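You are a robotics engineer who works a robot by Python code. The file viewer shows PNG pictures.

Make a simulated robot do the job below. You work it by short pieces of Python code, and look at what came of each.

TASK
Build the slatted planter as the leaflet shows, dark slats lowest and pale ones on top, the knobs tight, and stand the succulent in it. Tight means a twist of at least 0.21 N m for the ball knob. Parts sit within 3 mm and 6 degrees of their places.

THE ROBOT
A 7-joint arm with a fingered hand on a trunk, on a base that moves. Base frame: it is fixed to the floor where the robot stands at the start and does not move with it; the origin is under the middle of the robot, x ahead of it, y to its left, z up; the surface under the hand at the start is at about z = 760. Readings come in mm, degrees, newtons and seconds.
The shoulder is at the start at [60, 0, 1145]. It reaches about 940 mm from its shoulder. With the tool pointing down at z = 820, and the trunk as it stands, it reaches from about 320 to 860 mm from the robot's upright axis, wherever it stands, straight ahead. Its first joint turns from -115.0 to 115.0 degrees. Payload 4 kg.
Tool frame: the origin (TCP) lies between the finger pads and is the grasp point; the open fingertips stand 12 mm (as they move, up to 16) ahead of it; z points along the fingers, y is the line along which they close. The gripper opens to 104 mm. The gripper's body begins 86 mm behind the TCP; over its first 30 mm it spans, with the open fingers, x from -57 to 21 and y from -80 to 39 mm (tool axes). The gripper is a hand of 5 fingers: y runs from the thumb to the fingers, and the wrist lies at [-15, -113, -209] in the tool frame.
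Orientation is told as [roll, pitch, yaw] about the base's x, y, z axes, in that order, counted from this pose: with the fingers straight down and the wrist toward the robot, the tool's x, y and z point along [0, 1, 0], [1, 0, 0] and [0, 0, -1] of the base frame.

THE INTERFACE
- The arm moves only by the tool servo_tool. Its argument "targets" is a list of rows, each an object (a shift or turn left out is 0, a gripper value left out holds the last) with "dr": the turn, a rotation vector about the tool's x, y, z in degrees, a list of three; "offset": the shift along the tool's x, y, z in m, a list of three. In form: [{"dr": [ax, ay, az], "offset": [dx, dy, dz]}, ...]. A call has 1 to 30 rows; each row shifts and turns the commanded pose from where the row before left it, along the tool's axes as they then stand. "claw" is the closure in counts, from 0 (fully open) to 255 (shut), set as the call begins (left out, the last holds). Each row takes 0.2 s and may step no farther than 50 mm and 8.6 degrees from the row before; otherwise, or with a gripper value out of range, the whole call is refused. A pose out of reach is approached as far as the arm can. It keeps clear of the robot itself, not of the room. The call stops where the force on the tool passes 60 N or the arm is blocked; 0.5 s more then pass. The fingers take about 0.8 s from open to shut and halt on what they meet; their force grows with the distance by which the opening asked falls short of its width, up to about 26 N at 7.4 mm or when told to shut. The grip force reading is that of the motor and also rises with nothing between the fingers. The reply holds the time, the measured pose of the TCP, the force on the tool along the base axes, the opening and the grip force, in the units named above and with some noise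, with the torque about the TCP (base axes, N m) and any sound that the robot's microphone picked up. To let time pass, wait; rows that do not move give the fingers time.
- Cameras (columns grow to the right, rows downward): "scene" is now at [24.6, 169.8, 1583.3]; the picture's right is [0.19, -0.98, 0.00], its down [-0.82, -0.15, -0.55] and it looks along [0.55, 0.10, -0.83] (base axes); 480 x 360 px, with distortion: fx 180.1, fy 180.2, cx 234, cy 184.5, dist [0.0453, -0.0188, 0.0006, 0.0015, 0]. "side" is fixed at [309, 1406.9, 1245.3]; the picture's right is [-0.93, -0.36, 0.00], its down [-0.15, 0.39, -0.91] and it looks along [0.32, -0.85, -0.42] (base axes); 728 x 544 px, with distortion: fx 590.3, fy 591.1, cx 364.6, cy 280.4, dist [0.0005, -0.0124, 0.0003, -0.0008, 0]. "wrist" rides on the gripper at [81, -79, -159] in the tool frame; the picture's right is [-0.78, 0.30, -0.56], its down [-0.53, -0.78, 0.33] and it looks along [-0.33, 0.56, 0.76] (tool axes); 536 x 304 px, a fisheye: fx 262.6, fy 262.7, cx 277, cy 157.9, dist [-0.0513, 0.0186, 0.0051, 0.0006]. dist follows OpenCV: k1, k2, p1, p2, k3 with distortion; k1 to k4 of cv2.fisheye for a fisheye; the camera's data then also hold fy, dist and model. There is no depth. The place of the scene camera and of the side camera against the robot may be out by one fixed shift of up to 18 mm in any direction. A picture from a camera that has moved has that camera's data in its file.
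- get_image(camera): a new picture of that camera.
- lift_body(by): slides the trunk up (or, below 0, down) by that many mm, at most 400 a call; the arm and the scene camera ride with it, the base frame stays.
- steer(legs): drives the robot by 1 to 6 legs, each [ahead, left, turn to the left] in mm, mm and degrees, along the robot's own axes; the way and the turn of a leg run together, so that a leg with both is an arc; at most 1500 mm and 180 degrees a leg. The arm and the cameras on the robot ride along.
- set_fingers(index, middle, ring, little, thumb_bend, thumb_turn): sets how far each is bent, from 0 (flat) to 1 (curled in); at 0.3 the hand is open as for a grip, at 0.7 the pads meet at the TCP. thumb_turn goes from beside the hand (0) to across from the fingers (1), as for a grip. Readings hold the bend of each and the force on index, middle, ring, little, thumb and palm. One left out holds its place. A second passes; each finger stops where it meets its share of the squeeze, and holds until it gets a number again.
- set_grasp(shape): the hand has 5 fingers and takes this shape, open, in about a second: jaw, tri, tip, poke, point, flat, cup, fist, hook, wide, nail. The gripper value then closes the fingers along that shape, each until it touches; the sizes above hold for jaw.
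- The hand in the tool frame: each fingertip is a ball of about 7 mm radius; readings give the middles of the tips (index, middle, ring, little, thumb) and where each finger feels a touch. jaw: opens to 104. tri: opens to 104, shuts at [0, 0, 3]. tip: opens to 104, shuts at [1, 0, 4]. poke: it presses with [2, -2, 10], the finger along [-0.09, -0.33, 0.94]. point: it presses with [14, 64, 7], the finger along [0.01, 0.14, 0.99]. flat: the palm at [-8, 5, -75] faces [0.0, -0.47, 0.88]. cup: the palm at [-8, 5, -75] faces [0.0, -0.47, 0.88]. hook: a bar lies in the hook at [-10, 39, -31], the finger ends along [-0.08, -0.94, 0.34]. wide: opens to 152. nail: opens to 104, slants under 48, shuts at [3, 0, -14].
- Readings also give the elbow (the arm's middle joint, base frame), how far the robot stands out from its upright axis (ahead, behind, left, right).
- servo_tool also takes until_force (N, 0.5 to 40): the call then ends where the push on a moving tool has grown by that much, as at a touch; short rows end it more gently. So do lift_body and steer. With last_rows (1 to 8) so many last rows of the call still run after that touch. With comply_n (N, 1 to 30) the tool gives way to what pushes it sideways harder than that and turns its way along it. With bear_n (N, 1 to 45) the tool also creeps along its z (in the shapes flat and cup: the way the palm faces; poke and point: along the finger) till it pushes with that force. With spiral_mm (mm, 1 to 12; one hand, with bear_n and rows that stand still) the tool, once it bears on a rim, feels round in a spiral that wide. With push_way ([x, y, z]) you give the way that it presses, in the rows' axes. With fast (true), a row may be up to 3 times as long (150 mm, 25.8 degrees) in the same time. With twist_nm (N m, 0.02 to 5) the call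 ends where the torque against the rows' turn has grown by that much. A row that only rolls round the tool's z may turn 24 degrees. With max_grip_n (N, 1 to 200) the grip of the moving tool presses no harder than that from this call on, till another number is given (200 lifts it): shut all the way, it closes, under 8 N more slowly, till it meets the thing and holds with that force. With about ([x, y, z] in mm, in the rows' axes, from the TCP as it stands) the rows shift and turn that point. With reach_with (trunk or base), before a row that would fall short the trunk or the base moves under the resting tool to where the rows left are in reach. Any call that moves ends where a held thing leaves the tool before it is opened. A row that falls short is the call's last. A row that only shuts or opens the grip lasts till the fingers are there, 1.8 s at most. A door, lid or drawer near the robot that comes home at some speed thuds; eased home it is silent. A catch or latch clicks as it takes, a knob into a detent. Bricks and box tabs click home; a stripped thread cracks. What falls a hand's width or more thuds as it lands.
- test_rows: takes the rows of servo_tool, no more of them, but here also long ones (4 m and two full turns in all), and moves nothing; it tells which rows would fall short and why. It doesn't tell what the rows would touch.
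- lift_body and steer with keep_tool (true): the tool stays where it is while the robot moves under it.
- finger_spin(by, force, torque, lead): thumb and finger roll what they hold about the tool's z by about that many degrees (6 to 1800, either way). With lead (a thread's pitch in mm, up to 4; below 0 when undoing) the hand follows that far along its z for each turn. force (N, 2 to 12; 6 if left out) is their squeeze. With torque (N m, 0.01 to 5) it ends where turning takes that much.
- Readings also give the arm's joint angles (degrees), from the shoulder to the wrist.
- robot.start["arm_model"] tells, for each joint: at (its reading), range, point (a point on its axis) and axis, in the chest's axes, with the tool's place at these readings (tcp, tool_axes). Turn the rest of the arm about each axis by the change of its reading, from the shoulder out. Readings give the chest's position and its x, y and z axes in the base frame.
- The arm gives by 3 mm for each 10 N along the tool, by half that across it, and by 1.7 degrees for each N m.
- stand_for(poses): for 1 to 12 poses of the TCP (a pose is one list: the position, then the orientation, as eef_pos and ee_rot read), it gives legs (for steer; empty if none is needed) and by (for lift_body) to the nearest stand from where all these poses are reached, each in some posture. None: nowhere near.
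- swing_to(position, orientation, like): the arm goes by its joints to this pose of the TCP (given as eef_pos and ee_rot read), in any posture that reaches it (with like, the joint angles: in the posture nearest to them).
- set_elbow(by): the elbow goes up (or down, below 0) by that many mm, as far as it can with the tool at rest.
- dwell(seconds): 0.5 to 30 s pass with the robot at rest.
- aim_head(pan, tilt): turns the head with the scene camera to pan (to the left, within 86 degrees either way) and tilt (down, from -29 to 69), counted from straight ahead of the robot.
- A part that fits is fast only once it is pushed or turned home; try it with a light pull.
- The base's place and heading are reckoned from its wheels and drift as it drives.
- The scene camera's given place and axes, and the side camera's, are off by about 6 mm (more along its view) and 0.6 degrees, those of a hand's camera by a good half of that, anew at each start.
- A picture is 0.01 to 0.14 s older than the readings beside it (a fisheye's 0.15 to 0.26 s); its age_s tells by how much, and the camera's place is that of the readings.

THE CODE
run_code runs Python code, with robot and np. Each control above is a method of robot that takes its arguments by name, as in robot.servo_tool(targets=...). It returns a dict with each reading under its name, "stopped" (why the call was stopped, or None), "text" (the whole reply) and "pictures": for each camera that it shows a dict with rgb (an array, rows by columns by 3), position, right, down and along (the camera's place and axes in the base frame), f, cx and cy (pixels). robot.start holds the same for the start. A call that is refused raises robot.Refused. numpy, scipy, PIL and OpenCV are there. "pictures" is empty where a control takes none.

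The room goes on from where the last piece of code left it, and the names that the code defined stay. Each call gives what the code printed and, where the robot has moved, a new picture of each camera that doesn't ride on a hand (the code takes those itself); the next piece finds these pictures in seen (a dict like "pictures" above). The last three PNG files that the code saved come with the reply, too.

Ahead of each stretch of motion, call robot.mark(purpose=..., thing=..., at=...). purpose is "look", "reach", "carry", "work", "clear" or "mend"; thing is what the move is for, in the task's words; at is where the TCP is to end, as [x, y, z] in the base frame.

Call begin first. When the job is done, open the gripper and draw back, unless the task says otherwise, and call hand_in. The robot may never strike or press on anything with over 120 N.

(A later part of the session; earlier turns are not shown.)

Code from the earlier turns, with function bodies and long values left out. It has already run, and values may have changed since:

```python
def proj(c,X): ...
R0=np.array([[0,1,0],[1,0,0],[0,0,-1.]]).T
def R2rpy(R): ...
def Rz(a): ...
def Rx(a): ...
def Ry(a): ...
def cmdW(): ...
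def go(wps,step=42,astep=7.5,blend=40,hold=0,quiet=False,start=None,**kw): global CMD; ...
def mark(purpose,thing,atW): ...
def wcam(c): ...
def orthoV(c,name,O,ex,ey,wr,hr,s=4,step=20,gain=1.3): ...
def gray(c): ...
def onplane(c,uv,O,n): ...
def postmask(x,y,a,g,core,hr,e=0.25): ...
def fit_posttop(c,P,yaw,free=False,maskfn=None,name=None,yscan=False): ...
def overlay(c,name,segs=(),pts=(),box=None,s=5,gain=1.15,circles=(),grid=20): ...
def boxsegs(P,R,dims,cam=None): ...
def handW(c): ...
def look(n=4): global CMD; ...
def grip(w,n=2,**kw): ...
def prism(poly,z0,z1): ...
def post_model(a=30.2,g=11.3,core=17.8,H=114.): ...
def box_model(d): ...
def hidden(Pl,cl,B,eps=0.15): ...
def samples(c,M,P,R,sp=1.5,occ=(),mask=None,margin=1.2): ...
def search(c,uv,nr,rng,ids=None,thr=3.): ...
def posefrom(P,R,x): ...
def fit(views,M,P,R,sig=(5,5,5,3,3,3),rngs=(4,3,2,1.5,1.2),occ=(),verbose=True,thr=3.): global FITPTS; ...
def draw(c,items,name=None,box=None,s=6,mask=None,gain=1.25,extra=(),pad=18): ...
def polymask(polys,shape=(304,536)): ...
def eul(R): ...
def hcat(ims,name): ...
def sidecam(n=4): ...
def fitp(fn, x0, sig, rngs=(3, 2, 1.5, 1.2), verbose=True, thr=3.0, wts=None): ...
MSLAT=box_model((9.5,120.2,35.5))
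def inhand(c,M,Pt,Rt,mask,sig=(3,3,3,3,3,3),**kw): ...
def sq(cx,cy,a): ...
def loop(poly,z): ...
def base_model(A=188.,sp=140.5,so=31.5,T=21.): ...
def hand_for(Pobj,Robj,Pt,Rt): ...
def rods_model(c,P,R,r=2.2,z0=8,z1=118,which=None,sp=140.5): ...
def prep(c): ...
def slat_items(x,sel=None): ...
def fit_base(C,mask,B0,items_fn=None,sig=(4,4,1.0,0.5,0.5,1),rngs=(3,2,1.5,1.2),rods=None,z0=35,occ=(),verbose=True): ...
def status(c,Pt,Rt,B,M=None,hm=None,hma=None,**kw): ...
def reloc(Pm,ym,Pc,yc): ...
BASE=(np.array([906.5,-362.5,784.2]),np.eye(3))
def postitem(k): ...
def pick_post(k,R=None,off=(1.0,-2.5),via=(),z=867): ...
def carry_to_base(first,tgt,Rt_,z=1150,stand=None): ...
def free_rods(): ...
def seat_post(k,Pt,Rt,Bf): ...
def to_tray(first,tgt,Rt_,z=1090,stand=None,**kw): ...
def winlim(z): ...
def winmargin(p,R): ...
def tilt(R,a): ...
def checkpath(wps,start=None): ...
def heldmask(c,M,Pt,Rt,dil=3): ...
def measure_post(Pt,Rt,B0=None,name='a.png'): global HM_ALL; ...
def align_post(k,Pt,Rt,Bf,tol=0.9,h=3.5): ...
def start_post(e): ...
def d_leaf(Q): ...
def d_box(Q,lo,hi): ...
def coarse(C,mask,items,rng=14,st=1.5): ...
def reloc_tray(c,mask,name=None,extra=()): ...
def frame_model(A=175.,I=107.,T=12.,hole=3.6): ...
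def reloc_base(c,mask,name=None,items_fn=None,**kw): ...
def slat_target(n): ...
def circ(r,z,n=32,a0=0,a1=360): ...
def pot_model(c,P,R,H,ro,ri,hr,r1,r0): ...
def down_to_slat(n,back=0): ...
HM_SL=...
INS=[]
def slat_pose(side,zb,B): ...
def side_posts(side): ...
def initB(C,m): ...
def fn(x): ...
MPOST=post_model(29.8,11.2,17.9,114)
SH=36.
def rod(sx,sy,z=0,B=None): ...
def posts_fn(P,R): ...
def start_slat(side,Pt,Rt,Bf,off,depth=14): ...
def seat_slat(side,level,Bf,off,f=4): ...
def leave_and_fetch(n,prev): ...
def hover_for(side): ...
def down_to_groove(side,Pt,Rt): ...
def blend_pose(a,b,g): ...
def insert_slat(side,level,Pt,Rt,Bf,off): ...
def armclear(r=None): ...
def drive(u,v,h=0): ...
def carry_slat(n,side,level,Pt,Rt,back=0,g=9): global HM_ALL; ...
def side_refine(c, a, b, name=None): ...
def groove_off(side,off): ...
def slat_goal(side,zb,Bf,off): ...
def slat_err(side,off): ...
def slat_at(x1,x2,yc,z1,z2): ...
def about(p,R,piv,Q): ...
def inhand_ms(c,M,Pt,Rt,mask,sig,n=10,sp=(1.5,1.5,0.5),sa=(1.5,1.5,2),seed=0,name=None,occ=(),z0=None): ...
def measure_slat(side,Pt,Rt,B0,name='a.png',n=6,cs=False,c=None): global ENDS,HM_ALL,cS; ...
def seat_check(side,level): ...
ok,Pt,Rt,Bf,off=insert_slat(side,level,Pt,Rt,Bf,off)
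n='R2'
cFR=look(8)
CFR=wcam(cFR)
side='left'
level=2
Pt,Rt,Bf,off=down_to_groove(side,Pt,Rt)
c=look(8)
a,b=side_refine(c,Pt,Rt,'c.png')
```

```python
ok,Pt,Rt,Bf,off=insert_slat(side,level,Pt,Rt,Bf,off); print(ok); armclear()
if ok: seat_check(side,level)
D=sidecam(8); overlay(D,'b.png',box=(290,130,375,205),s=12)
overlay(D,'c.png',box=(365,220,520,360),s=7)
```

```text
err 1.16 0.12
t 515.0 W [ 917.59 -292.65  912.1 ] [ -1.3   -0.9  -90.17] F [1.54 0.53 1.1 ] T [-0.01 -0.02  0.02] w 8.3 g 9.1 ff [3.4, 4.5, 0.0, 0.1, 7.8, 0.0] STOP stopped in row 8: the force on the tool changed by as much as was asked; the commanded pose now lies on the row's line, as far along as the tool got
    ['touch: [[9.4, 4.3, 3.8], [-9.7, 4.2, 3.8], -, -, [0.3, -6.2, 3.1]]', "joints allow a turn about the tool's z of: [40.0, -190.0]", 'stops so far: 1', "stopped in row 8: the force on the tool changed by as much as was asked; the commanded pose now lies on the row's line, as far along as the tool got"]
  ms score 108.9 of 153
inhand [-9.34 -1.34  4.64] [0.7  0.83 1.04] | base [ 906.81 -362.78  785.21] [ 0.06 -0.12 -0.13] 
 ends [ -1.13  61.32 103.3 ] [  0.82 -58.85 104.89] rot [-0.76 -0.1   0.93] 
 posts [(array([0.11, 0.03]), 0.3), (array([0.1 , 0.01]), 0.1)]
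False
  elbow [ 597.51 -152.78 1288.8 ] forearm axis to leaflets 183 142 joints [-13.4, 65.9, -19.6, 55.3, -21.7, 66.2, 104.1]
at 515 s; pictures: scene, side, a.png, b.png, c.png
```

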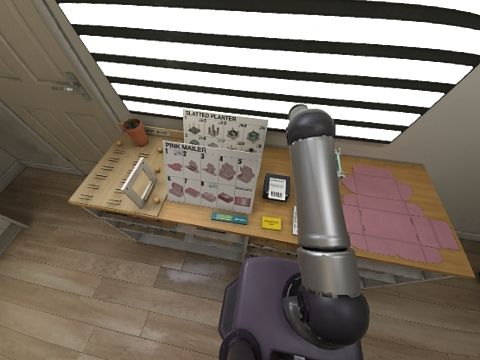

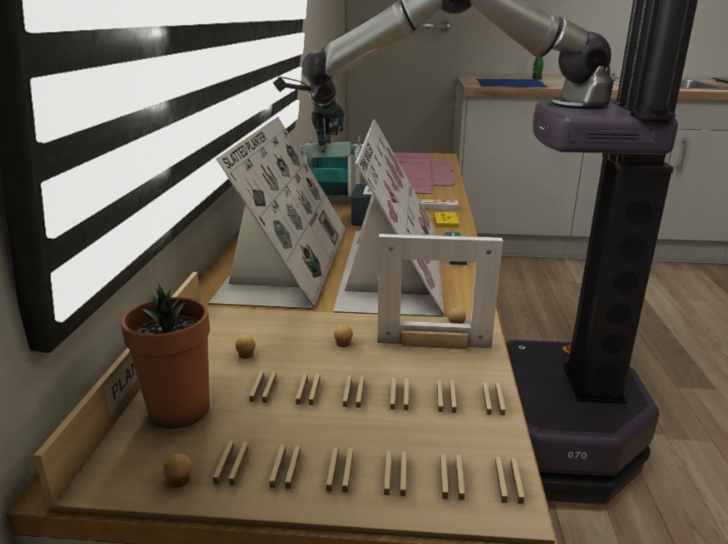

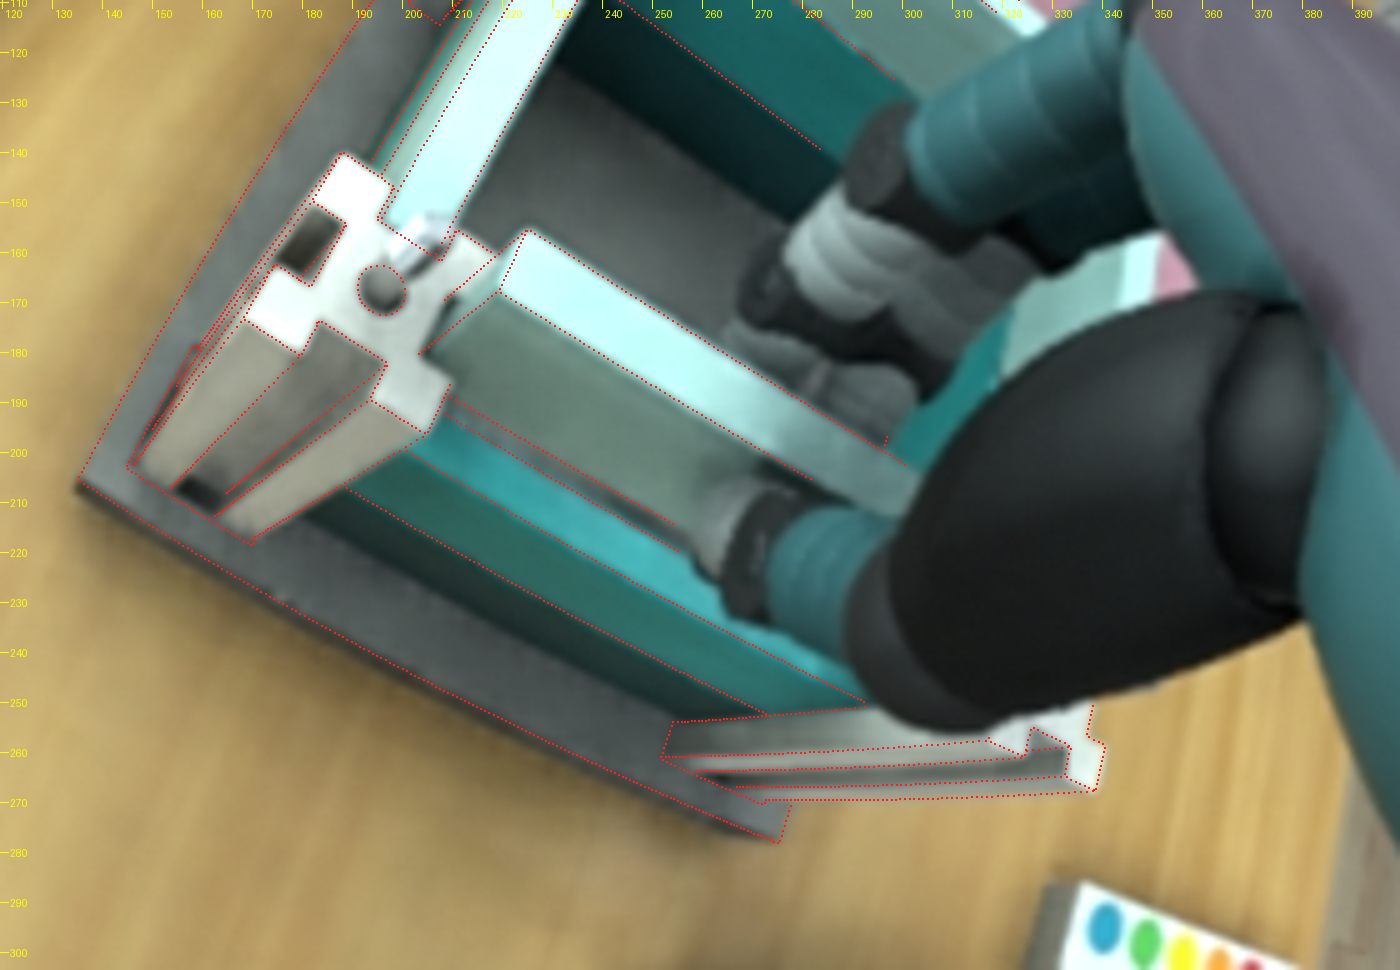

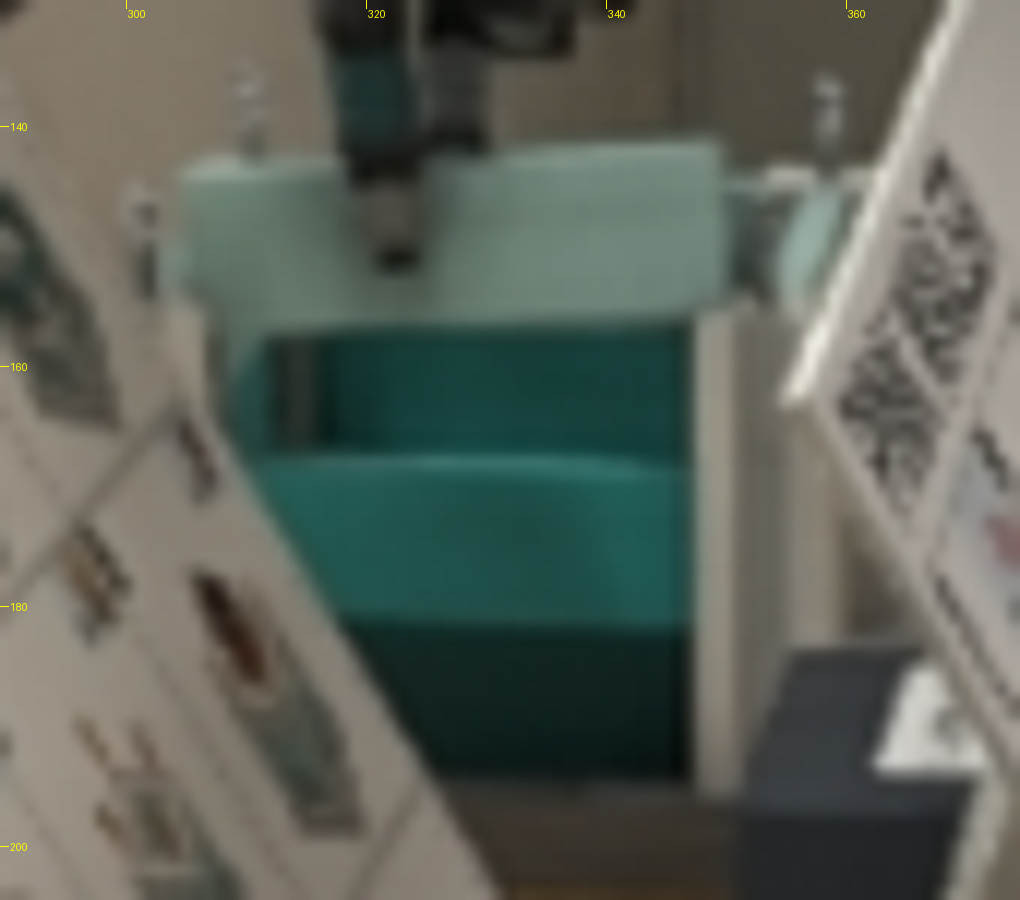

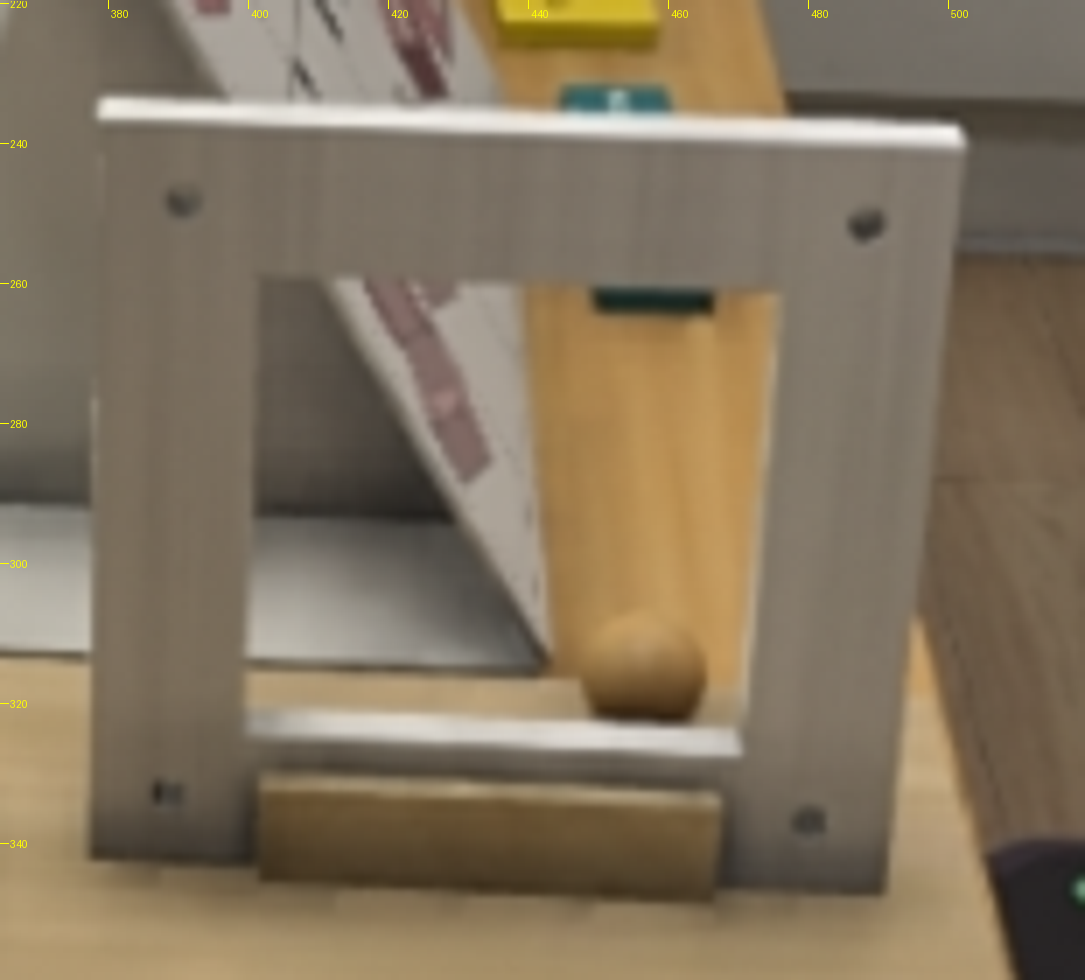

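```python
c=look(8); p,R=handW(c); Ps,Qs=slat_pose(side,0,Bf)
for dr,dy in ((-2.5,0),(-2.5,-2.5),(-1.5,-1.5)):
    a,b=side_refine(c,Pt+[0,0,-1],Rt@Rx(dr)@Rz(dy),'c.png'); 
    Pm,Qm=p+R@a,R@b
    print(a,eul(R0@b),Qs.T@(Pm+Qm@[0,60.1,-17.75]-Ps)+[0,0,17.75],Qs.T@(Pm+Qm@[0,-60.1,-17.75]-Ps)+[0,0,17.75],eul(Qs.T@Qm))
C=prep(wcam(c)); draw(C,[(MSLAT,Pm,Qm)],'a.png',mask=HM_SL,box=(180,135,370,275),s=7)
```

```text
side refine [-0.91  0.76  0.46 -0.12  0.21 -1.5  -0.78 -4.12]
[-10.27  -2.1    3.2 ] [-2.03  0.74 -0.46] [ -0.3   59.5  101.95] [ -1.51 -60.48 109.21] [-3.46 -0.22 -0.57]
  side refine [-0.37  0.81  0.47 -0.02  0.4   0.82 -1.31 -4.19]
[-9.73 -2.14  3.17] [-2.22  0.7  -0.64] [ -0.14  59.97 101.78] [ -1.74 -59.98 109.42] [-3.65 -0.27 -0.74]
  side refine [-0.79  0.74  0.4  -0.06  1.07  0.07 -0.9  -4.09]
[-10.14  -2.07   3.25] [-1.89  0.73 -0.39] [ -0.34  59.67 102.05] [ -1.41 -60.32 109.01] [-3.32 -0.23 -0.5 ]
at 515 s; pictures: c.png, a.png
```

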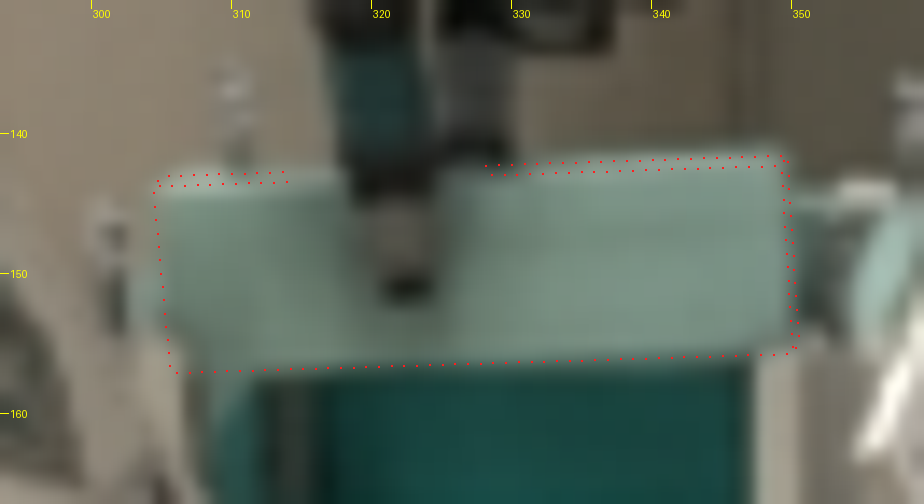

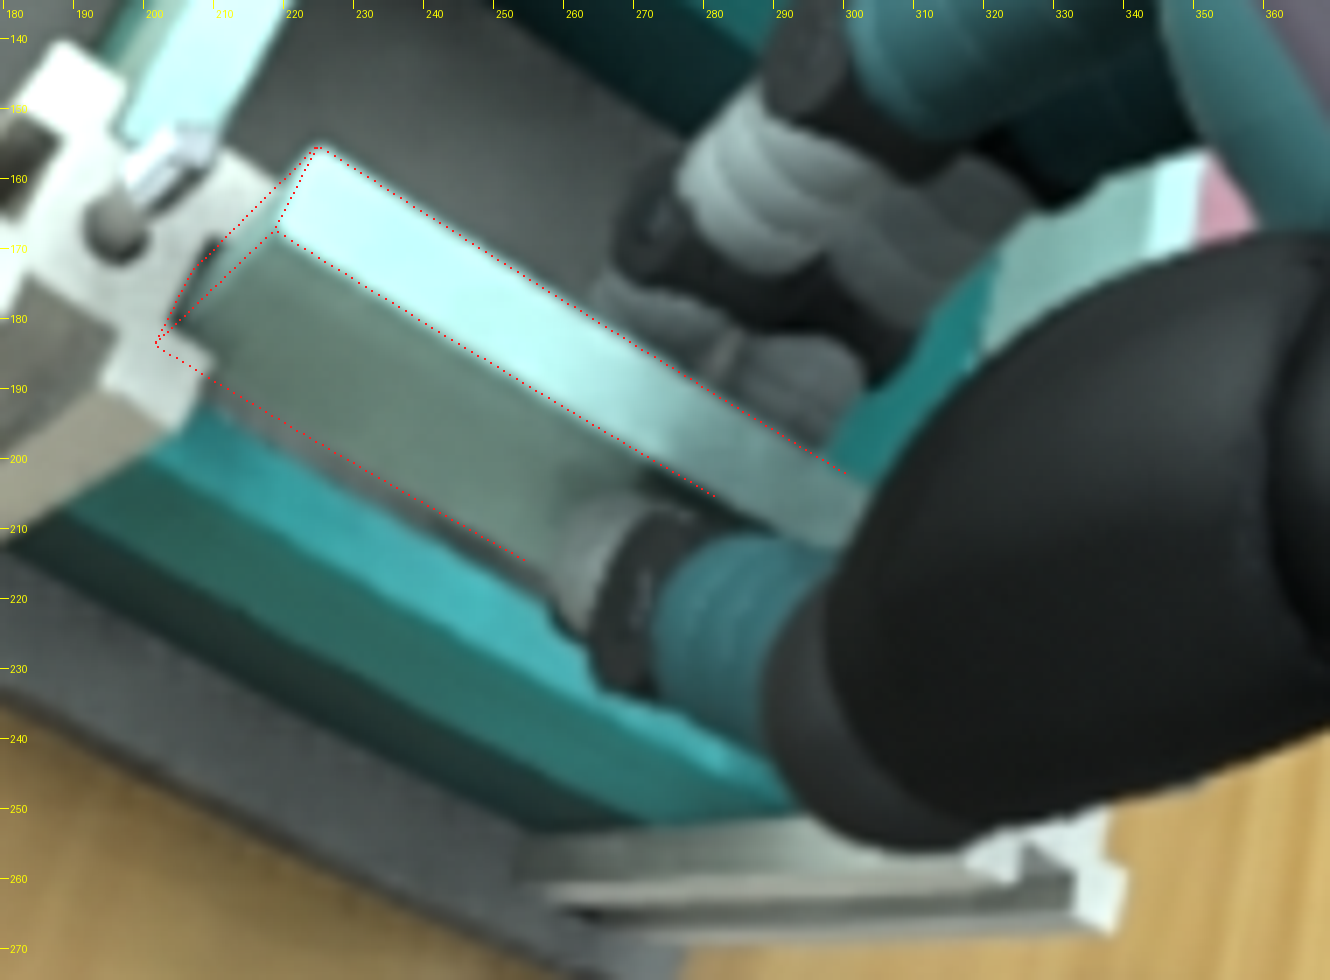

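```python
Pt,Rt=a,b
goal=hand_for(*slat_pose(side,level*SH,BASE),Pt,Rt)[0]; mark('mend','pale slat',goal)
t1=hand_for(*slat_at(-0.1,0.3,0.2,103.2,110.4),Pt,Rt); t2=hand_for(*slat_at(0.0,0.2,0.2,99,99.5),Pt,Rt)
print(t1[0]-p,t2[0]-p)
r=go([t1,t2],step=1.8,astep=0.7,until_force=2.5,hold=1,blend=0.1)
c=look(8); p,R=handW(c); a,b=side_refine(c,Pt,Rt,'c.png'); Pm,Qm=p+R@a,R@b
C=prep(wcam(c)); Bf=fit_base(C,HM_SL|heldmask(c,MSLAT,a,b,3),Bf,items_fn=posts_fn,rods=[],sig=(2,2,2,0.25,0.25,1),verbose=False); Ps,Qs=slat_pose(side,0,Bf)
print(a,eul(R0@b),Qs.T@(Pm+Qm@[0,60.1,-17.75]-Ps)+[0,0,17.75],Qs.T@(Pm+Qm@[0,-60.1,-17.75]-Ps)+[0,0,17.75],eul(Qs.T@Qm))
draw(C,[(MSLAT,Pm,Qm)],'a.png',mask=HM_SL,box=(180,135,370,275),s=7)
```

```text
[ 0.59 -0.93  1.24] [-0.57 -0.94 -5.71]
t 517.0 W [ 917.93 -292.36  907.5 ] [  0.9   -0.4  -89.27] F [2.7  0.67 1.3 ] T [-0.01 -0.01  0.03] w 8.3 g 9.8 ff [3.4, 4.0, 0.0, 0.1, 7.6, 0.0] STOP stopped in row 8: the force on the tool changed by as much as was asked; the commanded pose now lies on the row's line, as far along as the tool got
    ['touch: [[7.6, 4.7, 4.4], [-8.8, 4.0, 2.9], -, -, [0.9, -5.3, 2.1]]', "joints allow a turn about the tool's z of: [40.0, -200.0]", 'stops so far: 1', "stopped in row 8: the force on the tool changed by as much as was asked; the commanded pose now lies on the row's line, as far along as the tool got"]
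  side refine [ 0.33 -0.29  0.37  0.02  3.93  0.12 -0.95 -1.94]
[-9.81 -1.77  2.89] [-5.81  0.77 -0.29] [-0.84 59.88 96.8 ] [  0.17 -59.9  106.75] [-4.75  0.18  0.47]
at 517 s; pictures: scene, side, c.png, a.png
```

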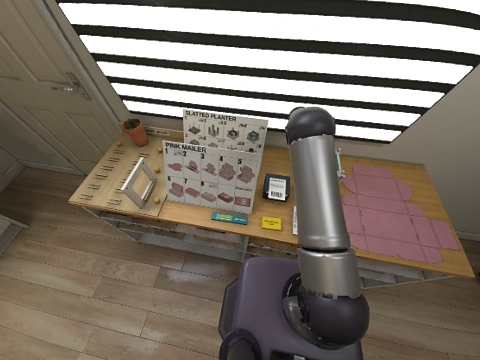

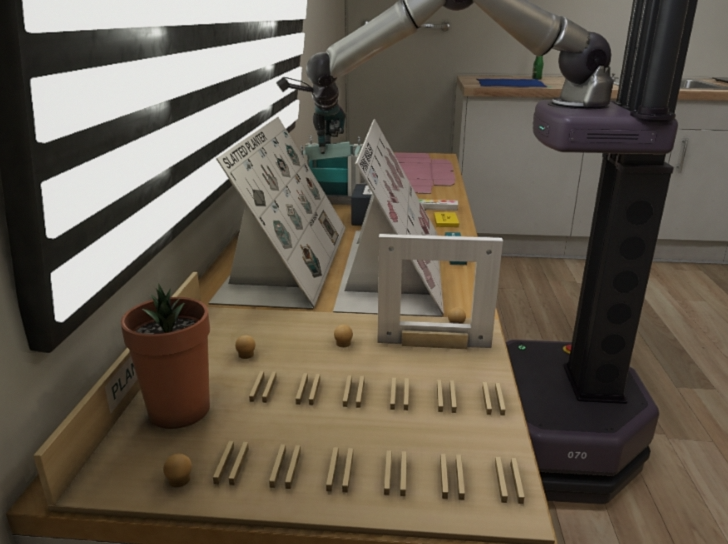

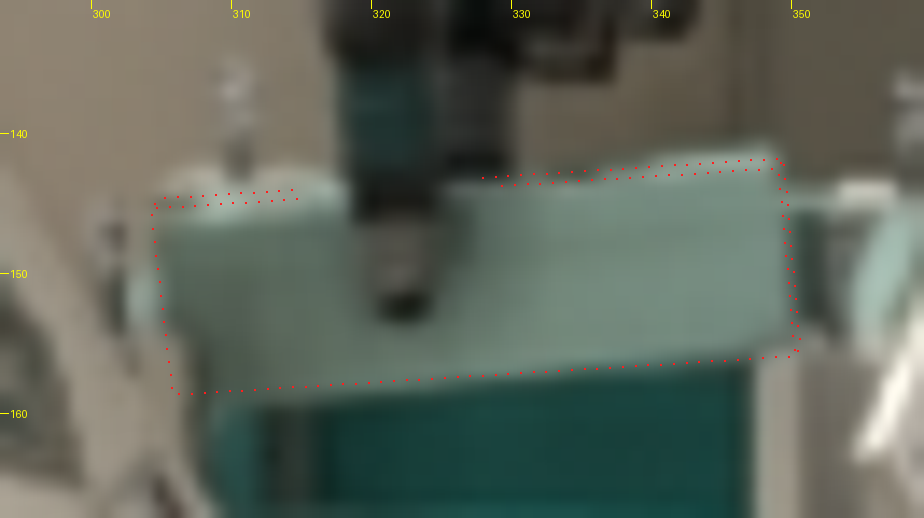

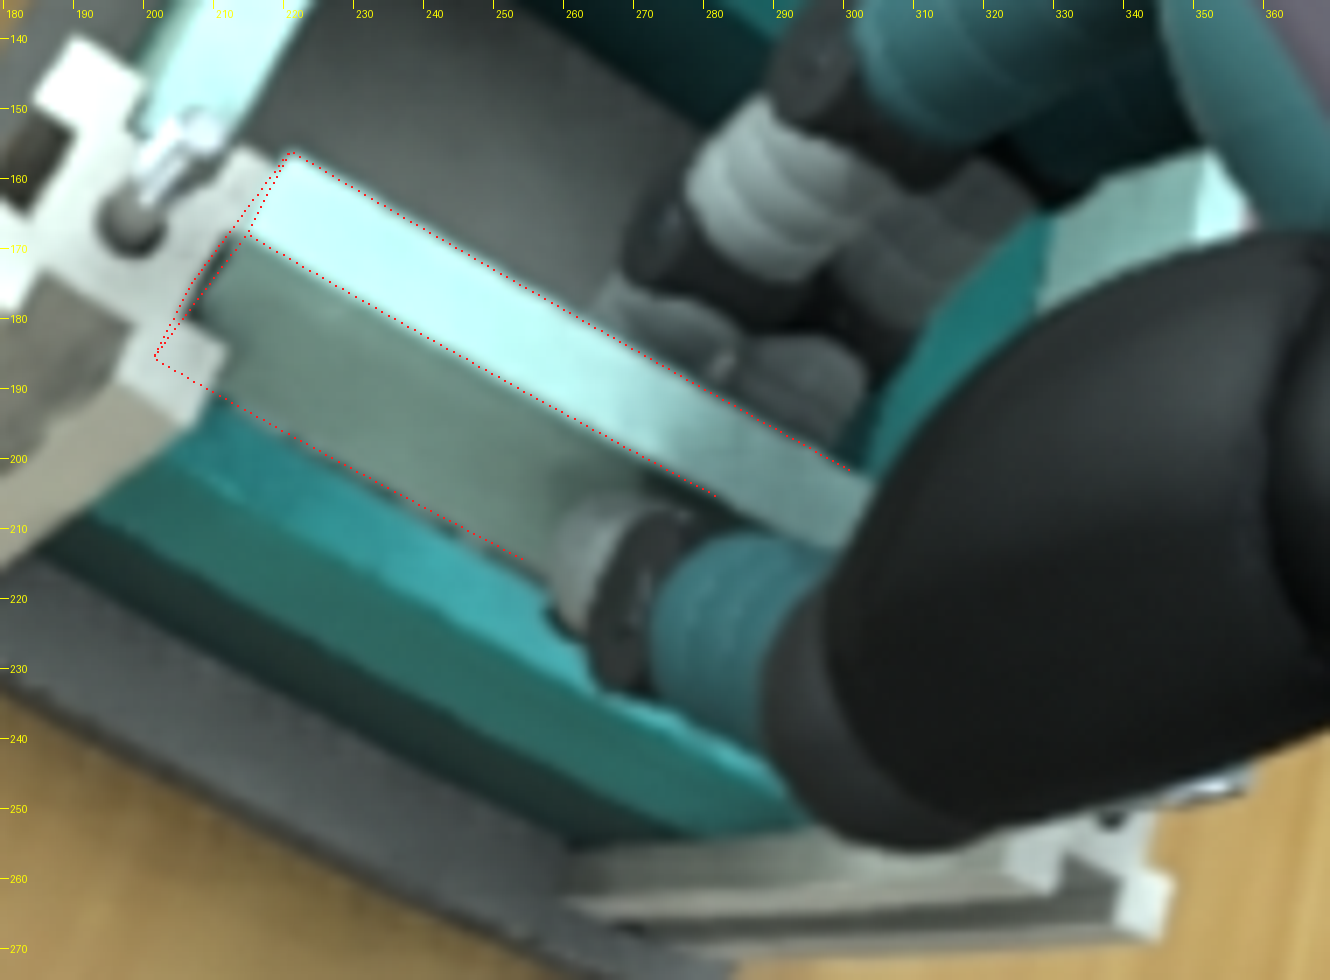

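```python
c=look(12); p,R=handW(c); C=prep(wcam(c)); HMx=HM_SL|heldmask(c,MSLAT,a,b,3)
Bf=fit_base(C,HMx,Bf,items_fn=posts_fn,rods=[],sig=(2,2,2,0.25,0.25,1),verbose=False); Ps,Qs=slat_pose(side,0,Bf)
def sl_par(x,z2):
    P,Q=slat_at(x[0],x[1],x[2],x[3],z2); Q2=Q@Ry(x[4]); return P+Q@[0,0,-17.75]+Q2@[0,0,17.75],Q2
for z2 in (107,108,109,110):
    def fn(x):
        P,Q=sl_par(x+[-0.5,-1,0,96.5,0],z2); return [(C,HM_SL,[(MSLAT,P,Q)]+posts_fn(*Bf)[:0])]
    x=fitp(fn,np.zeros(5),[0.7,3,1,2,2],rngs=(2,1.5,1.2,1.0),verbose=False); print(z2,x+[-0.5,-1,0,96.5,0])
D=sidecam(10); overlay(D,'b.png',box=(298,132,362,168),s=20)
```

```text
107 [-0.89  0.04 -0.   97.04  0.09]
108 [-0.95 -0.46 -0.12 97.32 -0.03]
109 [-1.01 -0.95 -0.27 97.54 -0.13]
110 [-1.15 -1.42 -0.32 97.93 -0.25]
at 517 s; pictures: b.png
```

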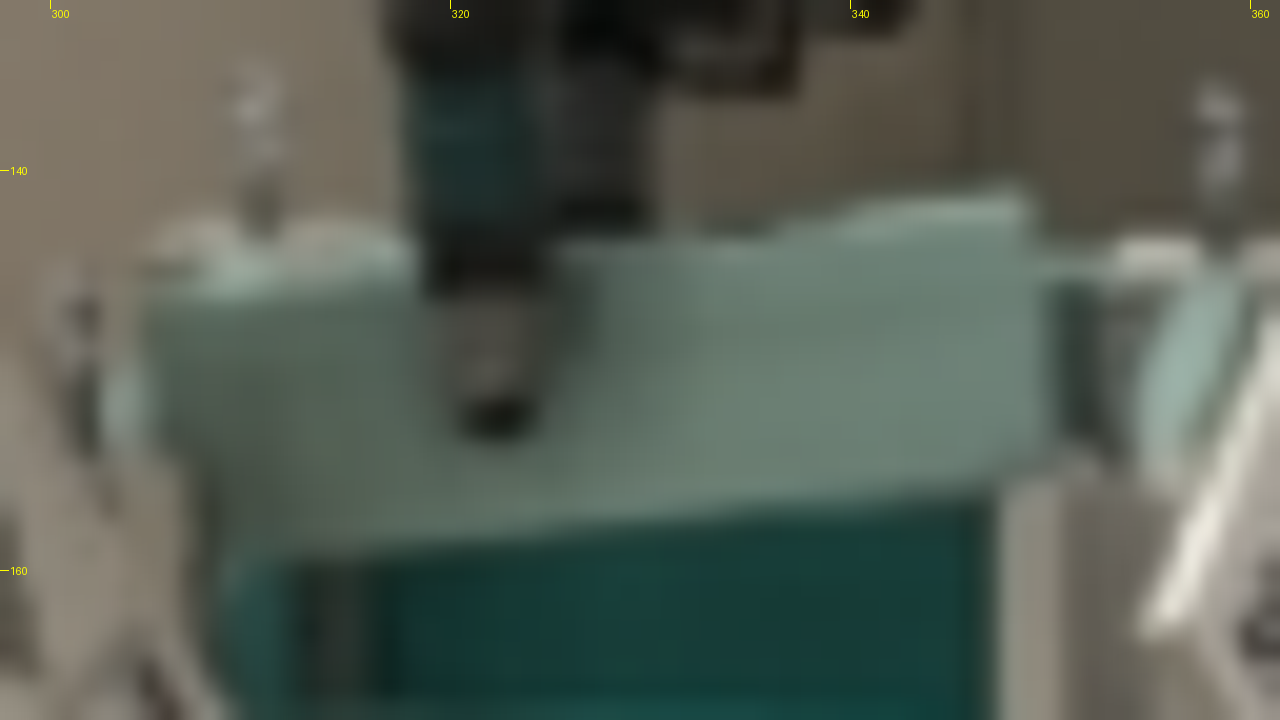

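```python
P,Q=sl_par(np.array([-1.1,-1.4,-0.3,97.0,-0.2]),110); Pt,Rt=R.T@(P-p),R.T@Q; print(Pt,eul(R0@Rt))
t1=hand_for(*slat_at(0.3,0.5,0.2,105,112),Pt,Rt); print(t1[0]-p,R2rpy(t1[1]))
r=go([t1],step=2.2,astep=1.0,hold=2)
def both(Pt,Rt,Bf):
    c=look(10); p,R=handW(c); a,b=side_refine(c,Pt,Rt,None); a,b=side_refine(c,a,b,'c.png'); Pm,Qm=p+R@a,R@b
    C=prep(wcam(c)); Bf=fit_base(C,HM_SL|heldmask(c,MSLAT,a,b,3),Bf,items_fn=posts_fn,rods=[],sig=(2,2,2,0.25,0.25,1),verbose=False); Ps,Qs=slat_pose(side,0,Bf)
    e1=Qs.T@(Pm+Qm@[0,60.1,-17.75]-Ps)+[0,0,17.75]; e2=Qs.T@(Pm+Qm@[0,-60.1,-17.75]-Ps)+[0,0,17.75]
    print(a,eul(R0@b),'ends',e1,e2,eul(Qs.T@Qm)); draw(C,[(MSLAT,Pm,Qm)]+posts_fn(*Bf),'a.png',mask=HM_SL,box=(180,135,370,275),s=7)
    return a,b,Bf,e1,e2
Pt,Rt,Bf,e1,e2=both(Pt,Rt,Bf)
```

```text
[-9.6  -2.77  1.21] [-7.29  0.38 -0.87]
[-0.46 -1.68  5.54] [  3.91  -0.41 -89.14]
t 518.3 W [ 917.34 -296.69  913.3 ] [  3.8   -0.6  -89.47] F [0.64 0.7  0.1 ] T [ 0.05 -0.02 -0.02] w 6.9 g 9.0 ff [3.4, 3.9, 0.0, 0.1, 7.6, 0.1] STOP None
    ['mean force: [0.6, 0.52, -0.44]', 'touch: [[8.2, 3.6, 3.1], [-8.0, 4.1, 2.9], -, -, [0.4, -6.3, 2.6]]', "joints allow a turn about the tool's z of: [50.0, -200.0]", 'stops so far: 1']
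  side refine [ 0.18 -0.04 -0.25 -0.09 -2.39  1.34 -1.37 -6.4 ]
  side refine [-0.01 -0.08 -0.16  0.02 -0.07  0.04 -1.3  -6.29]
[-9.45 -2.66  1.63] [-4.82  0.38  0.5 ] ends [ -1.29  60.82 106.58] [  1.74 -59.33 108.8 ] [-1.06 -0.37  1.45]
at 518 s; pictures: scene, side, c.png, a.png
```

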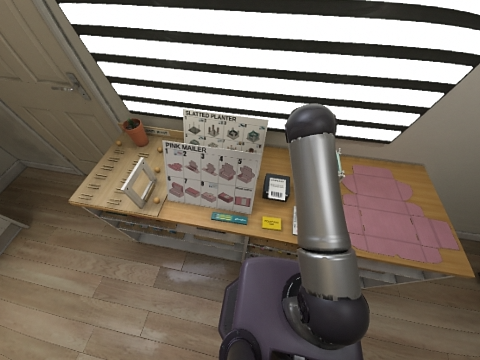

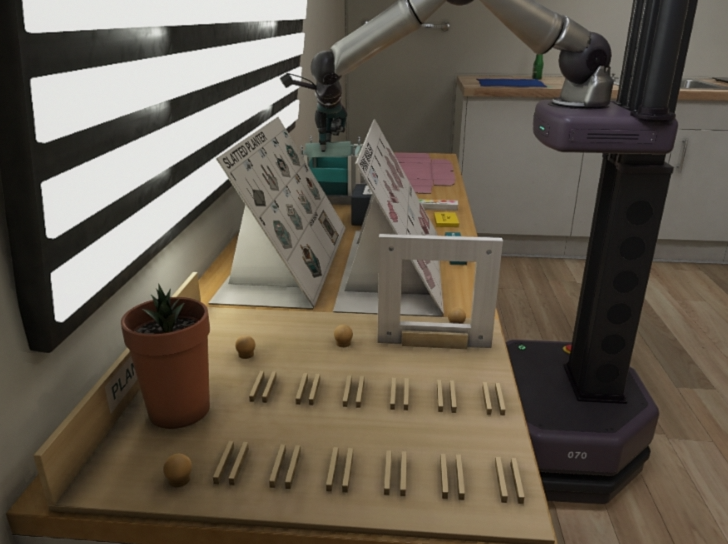

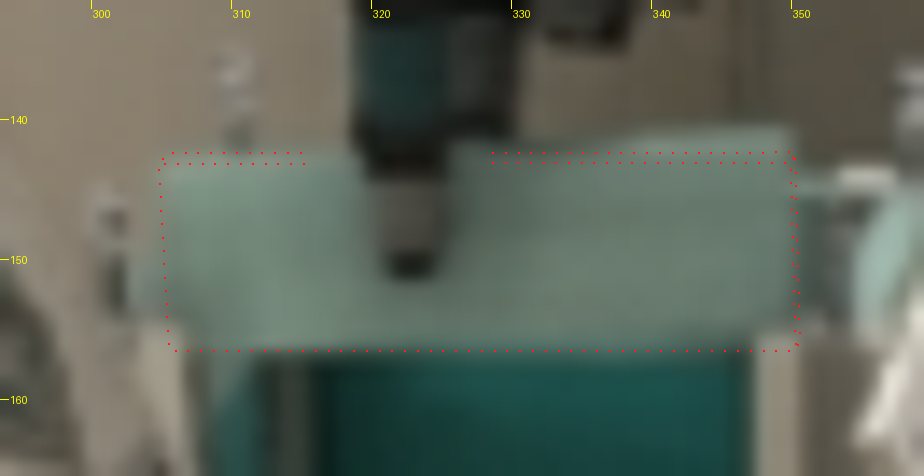

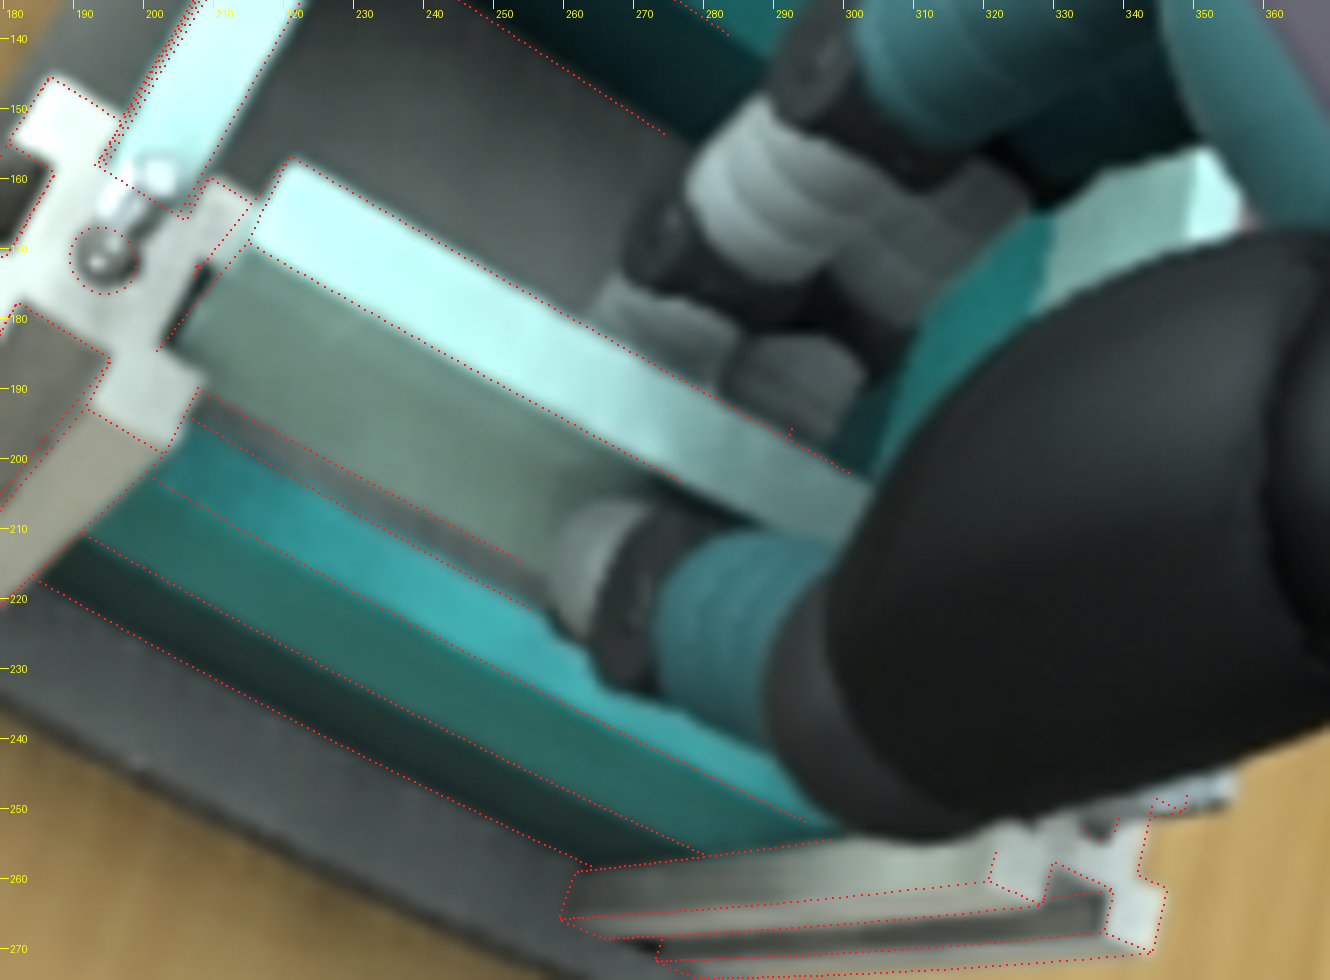

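```python
c=look(12); p,R=handW(c); C=prep(wcam(c)); Ps,Qs=slat_pose(side,0,Bf)
D=sidecam(12); G=D['rgb'].astype(float); g=G[...,1]-G[...,0]
for col in list(range(305,317,2))+list(range(333,350,2)):
    pr=g[136:148,col]; lo=pr[:3].mean(); hi=pr[-2:].mean(); k=np.argmax(pr>(lo+hi)/2); print(col,round(136+k-1+((lo+hi)/2-pr[k-1])/(pr[k]-pr[k-1]),2),end=' | ')
print()
for dz in (5,6.5,8,9.5):
    def fn(x):
        y=x+[-0.5,0,0,104.5,0]; P,Q=sl_par(y,y[3]+dz); return [(C,HM_SL,[(MSLAT,P,Q)])]
    x=fitp(fn,np.zeros(5),[1,3,1,1.5,2],rngs=(2,1.5,1.2,1.0),verbose=False); y=x+[-0.5,0,0,104.5,0]; P,Q=sl_par(y,y[3]+dz)
    print(dz,y,R.T@(P-p),proj(D,np.array([P+Q@[4.75,55,17.75],P+Q@[4.75,-55,17.75]])).ravel())
```

```text
305 142.77 | 307 142.63 | 309 142.56 | 311 142.42 | 313 142.33 | 315 142.35 | 333 141.68 | 335 141.58 | 337 141.45 | 339 141.22 | 341 140.96 | 343 140.81 | 345 140.69 | 347 140.51 | 349 140.87 | 
5 [ -0.61   0.92  -0.13 105.22  -0.26] [-9.91 -2.7   1.59] [306.84 140.5  347.89 139.56]
6.5 [ -0.49   0.2   -0.78 105.09  -0.31] [-10.29  -3.01   0.95] [306.94 140.53 347.93 139.13]
8 [ -0.37  -0.5   -1.1  104.94  -0.37] [-10.34  -3.31   0.35] [306.93 140.57 347.85 138.69]
9.5 [ -0.2   -1.15   0.83 104.5   -0.41] [-8.17 -3.51  0.19] [306.09 140.69 346.92 138.35]
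at 518 s; pictures: none, as the robot has not moved
```

```python
br=G.sum(2)
for col in (314,320,326,332,338,344):
    print(col,np.round(br[164:172,col]).astype(int), np.round(G[178:186,col,1]).astype(int))
P1,Q1=slat_pose('left',SH,Bf)
for yy in (40,0,-40):
    print(proj(D,np.array([P1+Q1@[4.75,yy,17.75],P1+Q1@[-4.75,yy,17.75],P1+Q1@[-4.75,yy,-17.75]])).round(2).ravel())
print([proj(D,rod(sx,1,132,Bf)).round(1) for sx in (1,-1)],[proj(D,rod(sx,-1,132,Bf)).round(1) for sx in (1,-1)])
draw(D,[(MSLAT,P1,Q1)]+posts_fn(*Bf)[:4],'b.png',box=(295,130,365,200),s=15)
```

```text
314 [135 136 136 148 190 183 178 176] [102 107 107 106 104  99  83  75]
320 [ 89  88  85 125 201 188 176 172] [73 73 70 52 36 32 37 54]
326 [110 109 101 124 215 182 165 164] [69 68 67 57 39 33 32 31]
332 [120 116 111 131 213 191 164 161] [69 68 68 62 43 33 33 32]
338 [122 119 116 126 192 196 167 162] [68 67 67 63 44 33 32 31]
344 [128 124 120 117 146 176 152 147] [64 63 62 60 45 32 30 29]
[313.79 166.42 313.2  167.26 313.62 180.18]
[328.41 166.8  327.9  167.64 328.19 180.58]
[343.1  167.18 342.66 168.02 342.82 180.98]
[array([[301.6, 144.1]]), array([[353.9, 145.3]])] [array([[310.7, 134.2]]), array([[359. , 135.3]])]
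at 518 s; pictures: b.png
```

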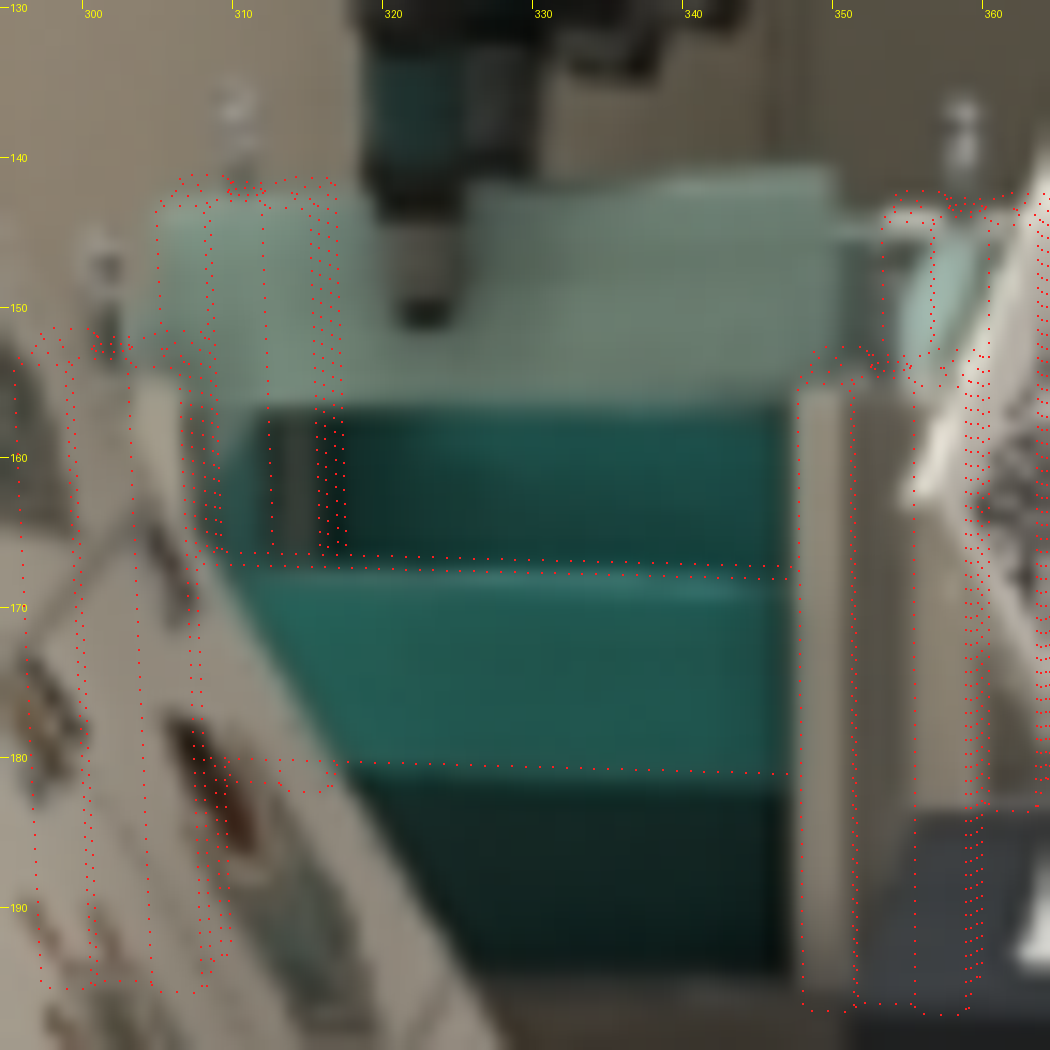

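```python
for z1,z2 in ((101.3,110.2),(102.3,111),(102,110)):
    def fn(x):
        P,Q=sl_par([x[0]+0.6,x[1]+0.5,x[2]-0.8,z1,x[3]],z2); return [(C,HM_SL,[(MSLAT,P,Q)]+[(dict(M,skip=True),P_,Q_) for M,P_,Q_ in posts_fn(*Bf)[:4]])]
    x=fitp(fn,np.zeros(4),[2,3,2,2],rngs=(3,2,1.5,1.2,1.0),verbose=False); P,Q=fn(x)[0][2][0][1:]
    print(z1,z2,x+[0.6,0.5,-0.8,0],R.T@(P-p),eul(R0@R.T@Q))
draw(C,[(MSLAT,P,Q)]+posts_fn(*Bf),'a.png',mask=HM_SL,box=(185,145,265,205),s=16)
```

```text
101.3 110.2 [ 1.13  0.77 -1.57  0.29] [-10.92  -1.76   3.54] [-8.03  0.93 -1.18]
102.3 111 [ 0.73  0.39 -1.44  0.11] [-10.75  -2.2    2.64] [-7.94  0.75 -1.15]
102 110 [ 0.83  0.89 -1.4   0.2 ] [-10.86  -1.88   3.28] [-7.6   0.86 -0.97]
at 518 s; pictures: a.png
```

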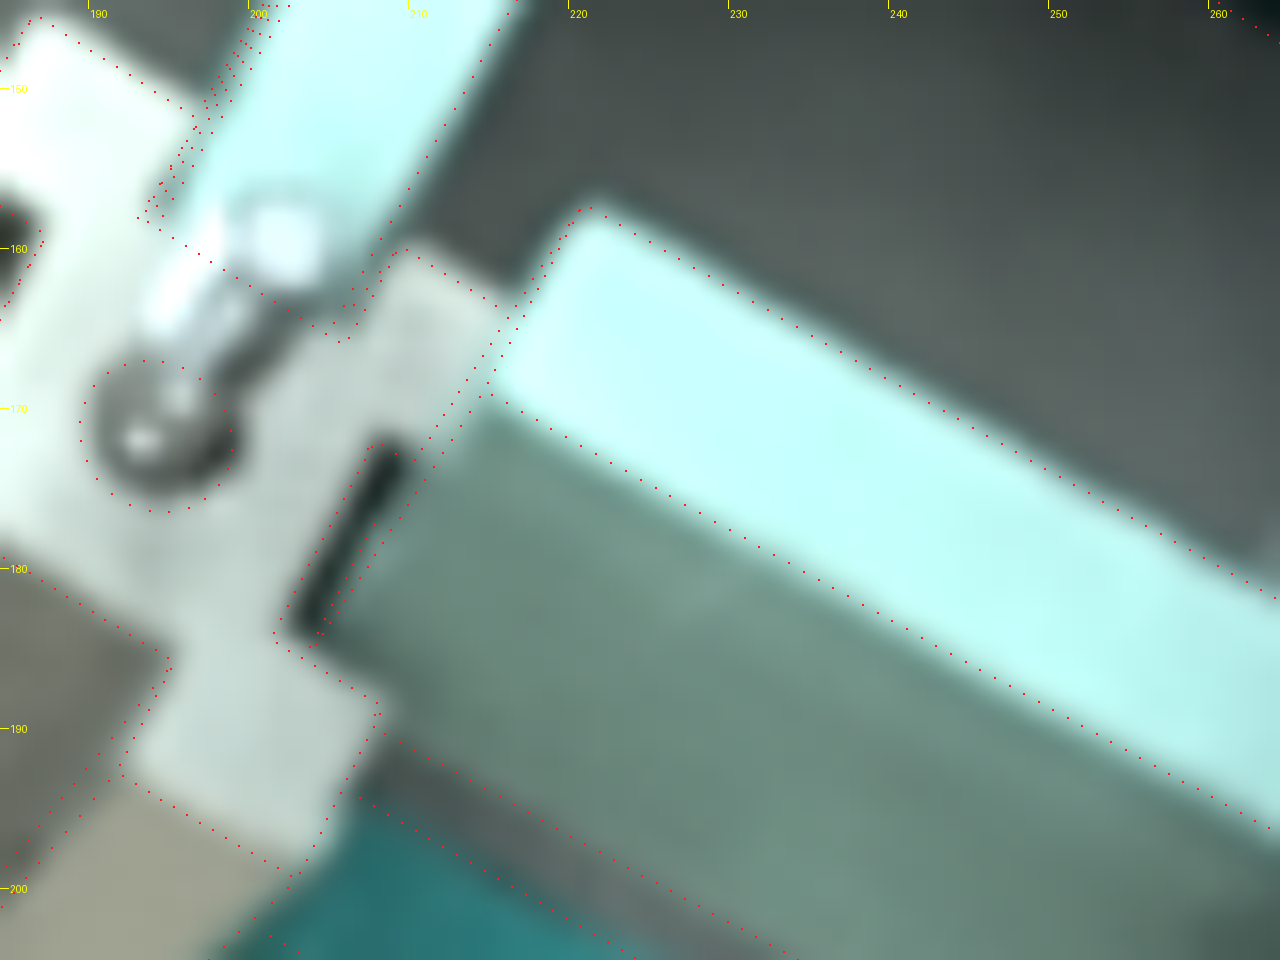

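```python
Pt,Rt=R.T@(P-p),R.T@Q
print(sorted(set(np.round(np.abs(MPOST['S'][:,:,:2]).ravel(),2)))[-12:])
t1=hand_for(*slat_at(0.3,0.3,0.3,102.3,110.5),Pt,Rt); t2=hand_for(*slat_at(0.2,0.2,0.2,99.5,101.5),Pt,Rt)
print(t1[0]-p,t2[0]-p,R2rpy(t2[1]))
r=go([t1,t1,t2],step=1.5,astep=0.7,until_force=2.5,hold=1,blend=0.1)
c=look(10); D=sidecam(10); overlay(D,'b.png',box=(298,132,362,172),s=18); overlay(wcam(c),'a.png',box=(180,135,370,275),s=7)
```

```text
[np.float64(0.0), np.float64(1.85), np.float64(3.2), np.float64(3.7), np.float64(5.6), np.float64(8.95), np.float64(14.9)]
[1.74 0.62 0.39] [ 0.5   0.74 -4.93] [  6.62  -0.86 -89.45]
t 520.3 W [ 918.24 -294.9   906.7 ] [  6.6   -0.5  -89.37] F [-0.26  0.66  0.8 ] T [ 0.03 -0.01 -0.02] w 7.1 g 8.5 ff [3.6, 3.8, 0.0, 0.0, 7.8, 0.0] STOP None
    ['touch: [[8.0, 3.5, 3.4], [-7.8, 4.3, 2.7], -, -, [0.3, -5.4, 2.2]]', "joints allow a turn about the tool's z of: [60.0, -210.0]", 'stops so far: 1']
at 520 s; pictures: scene, side, b.png, a.png
```

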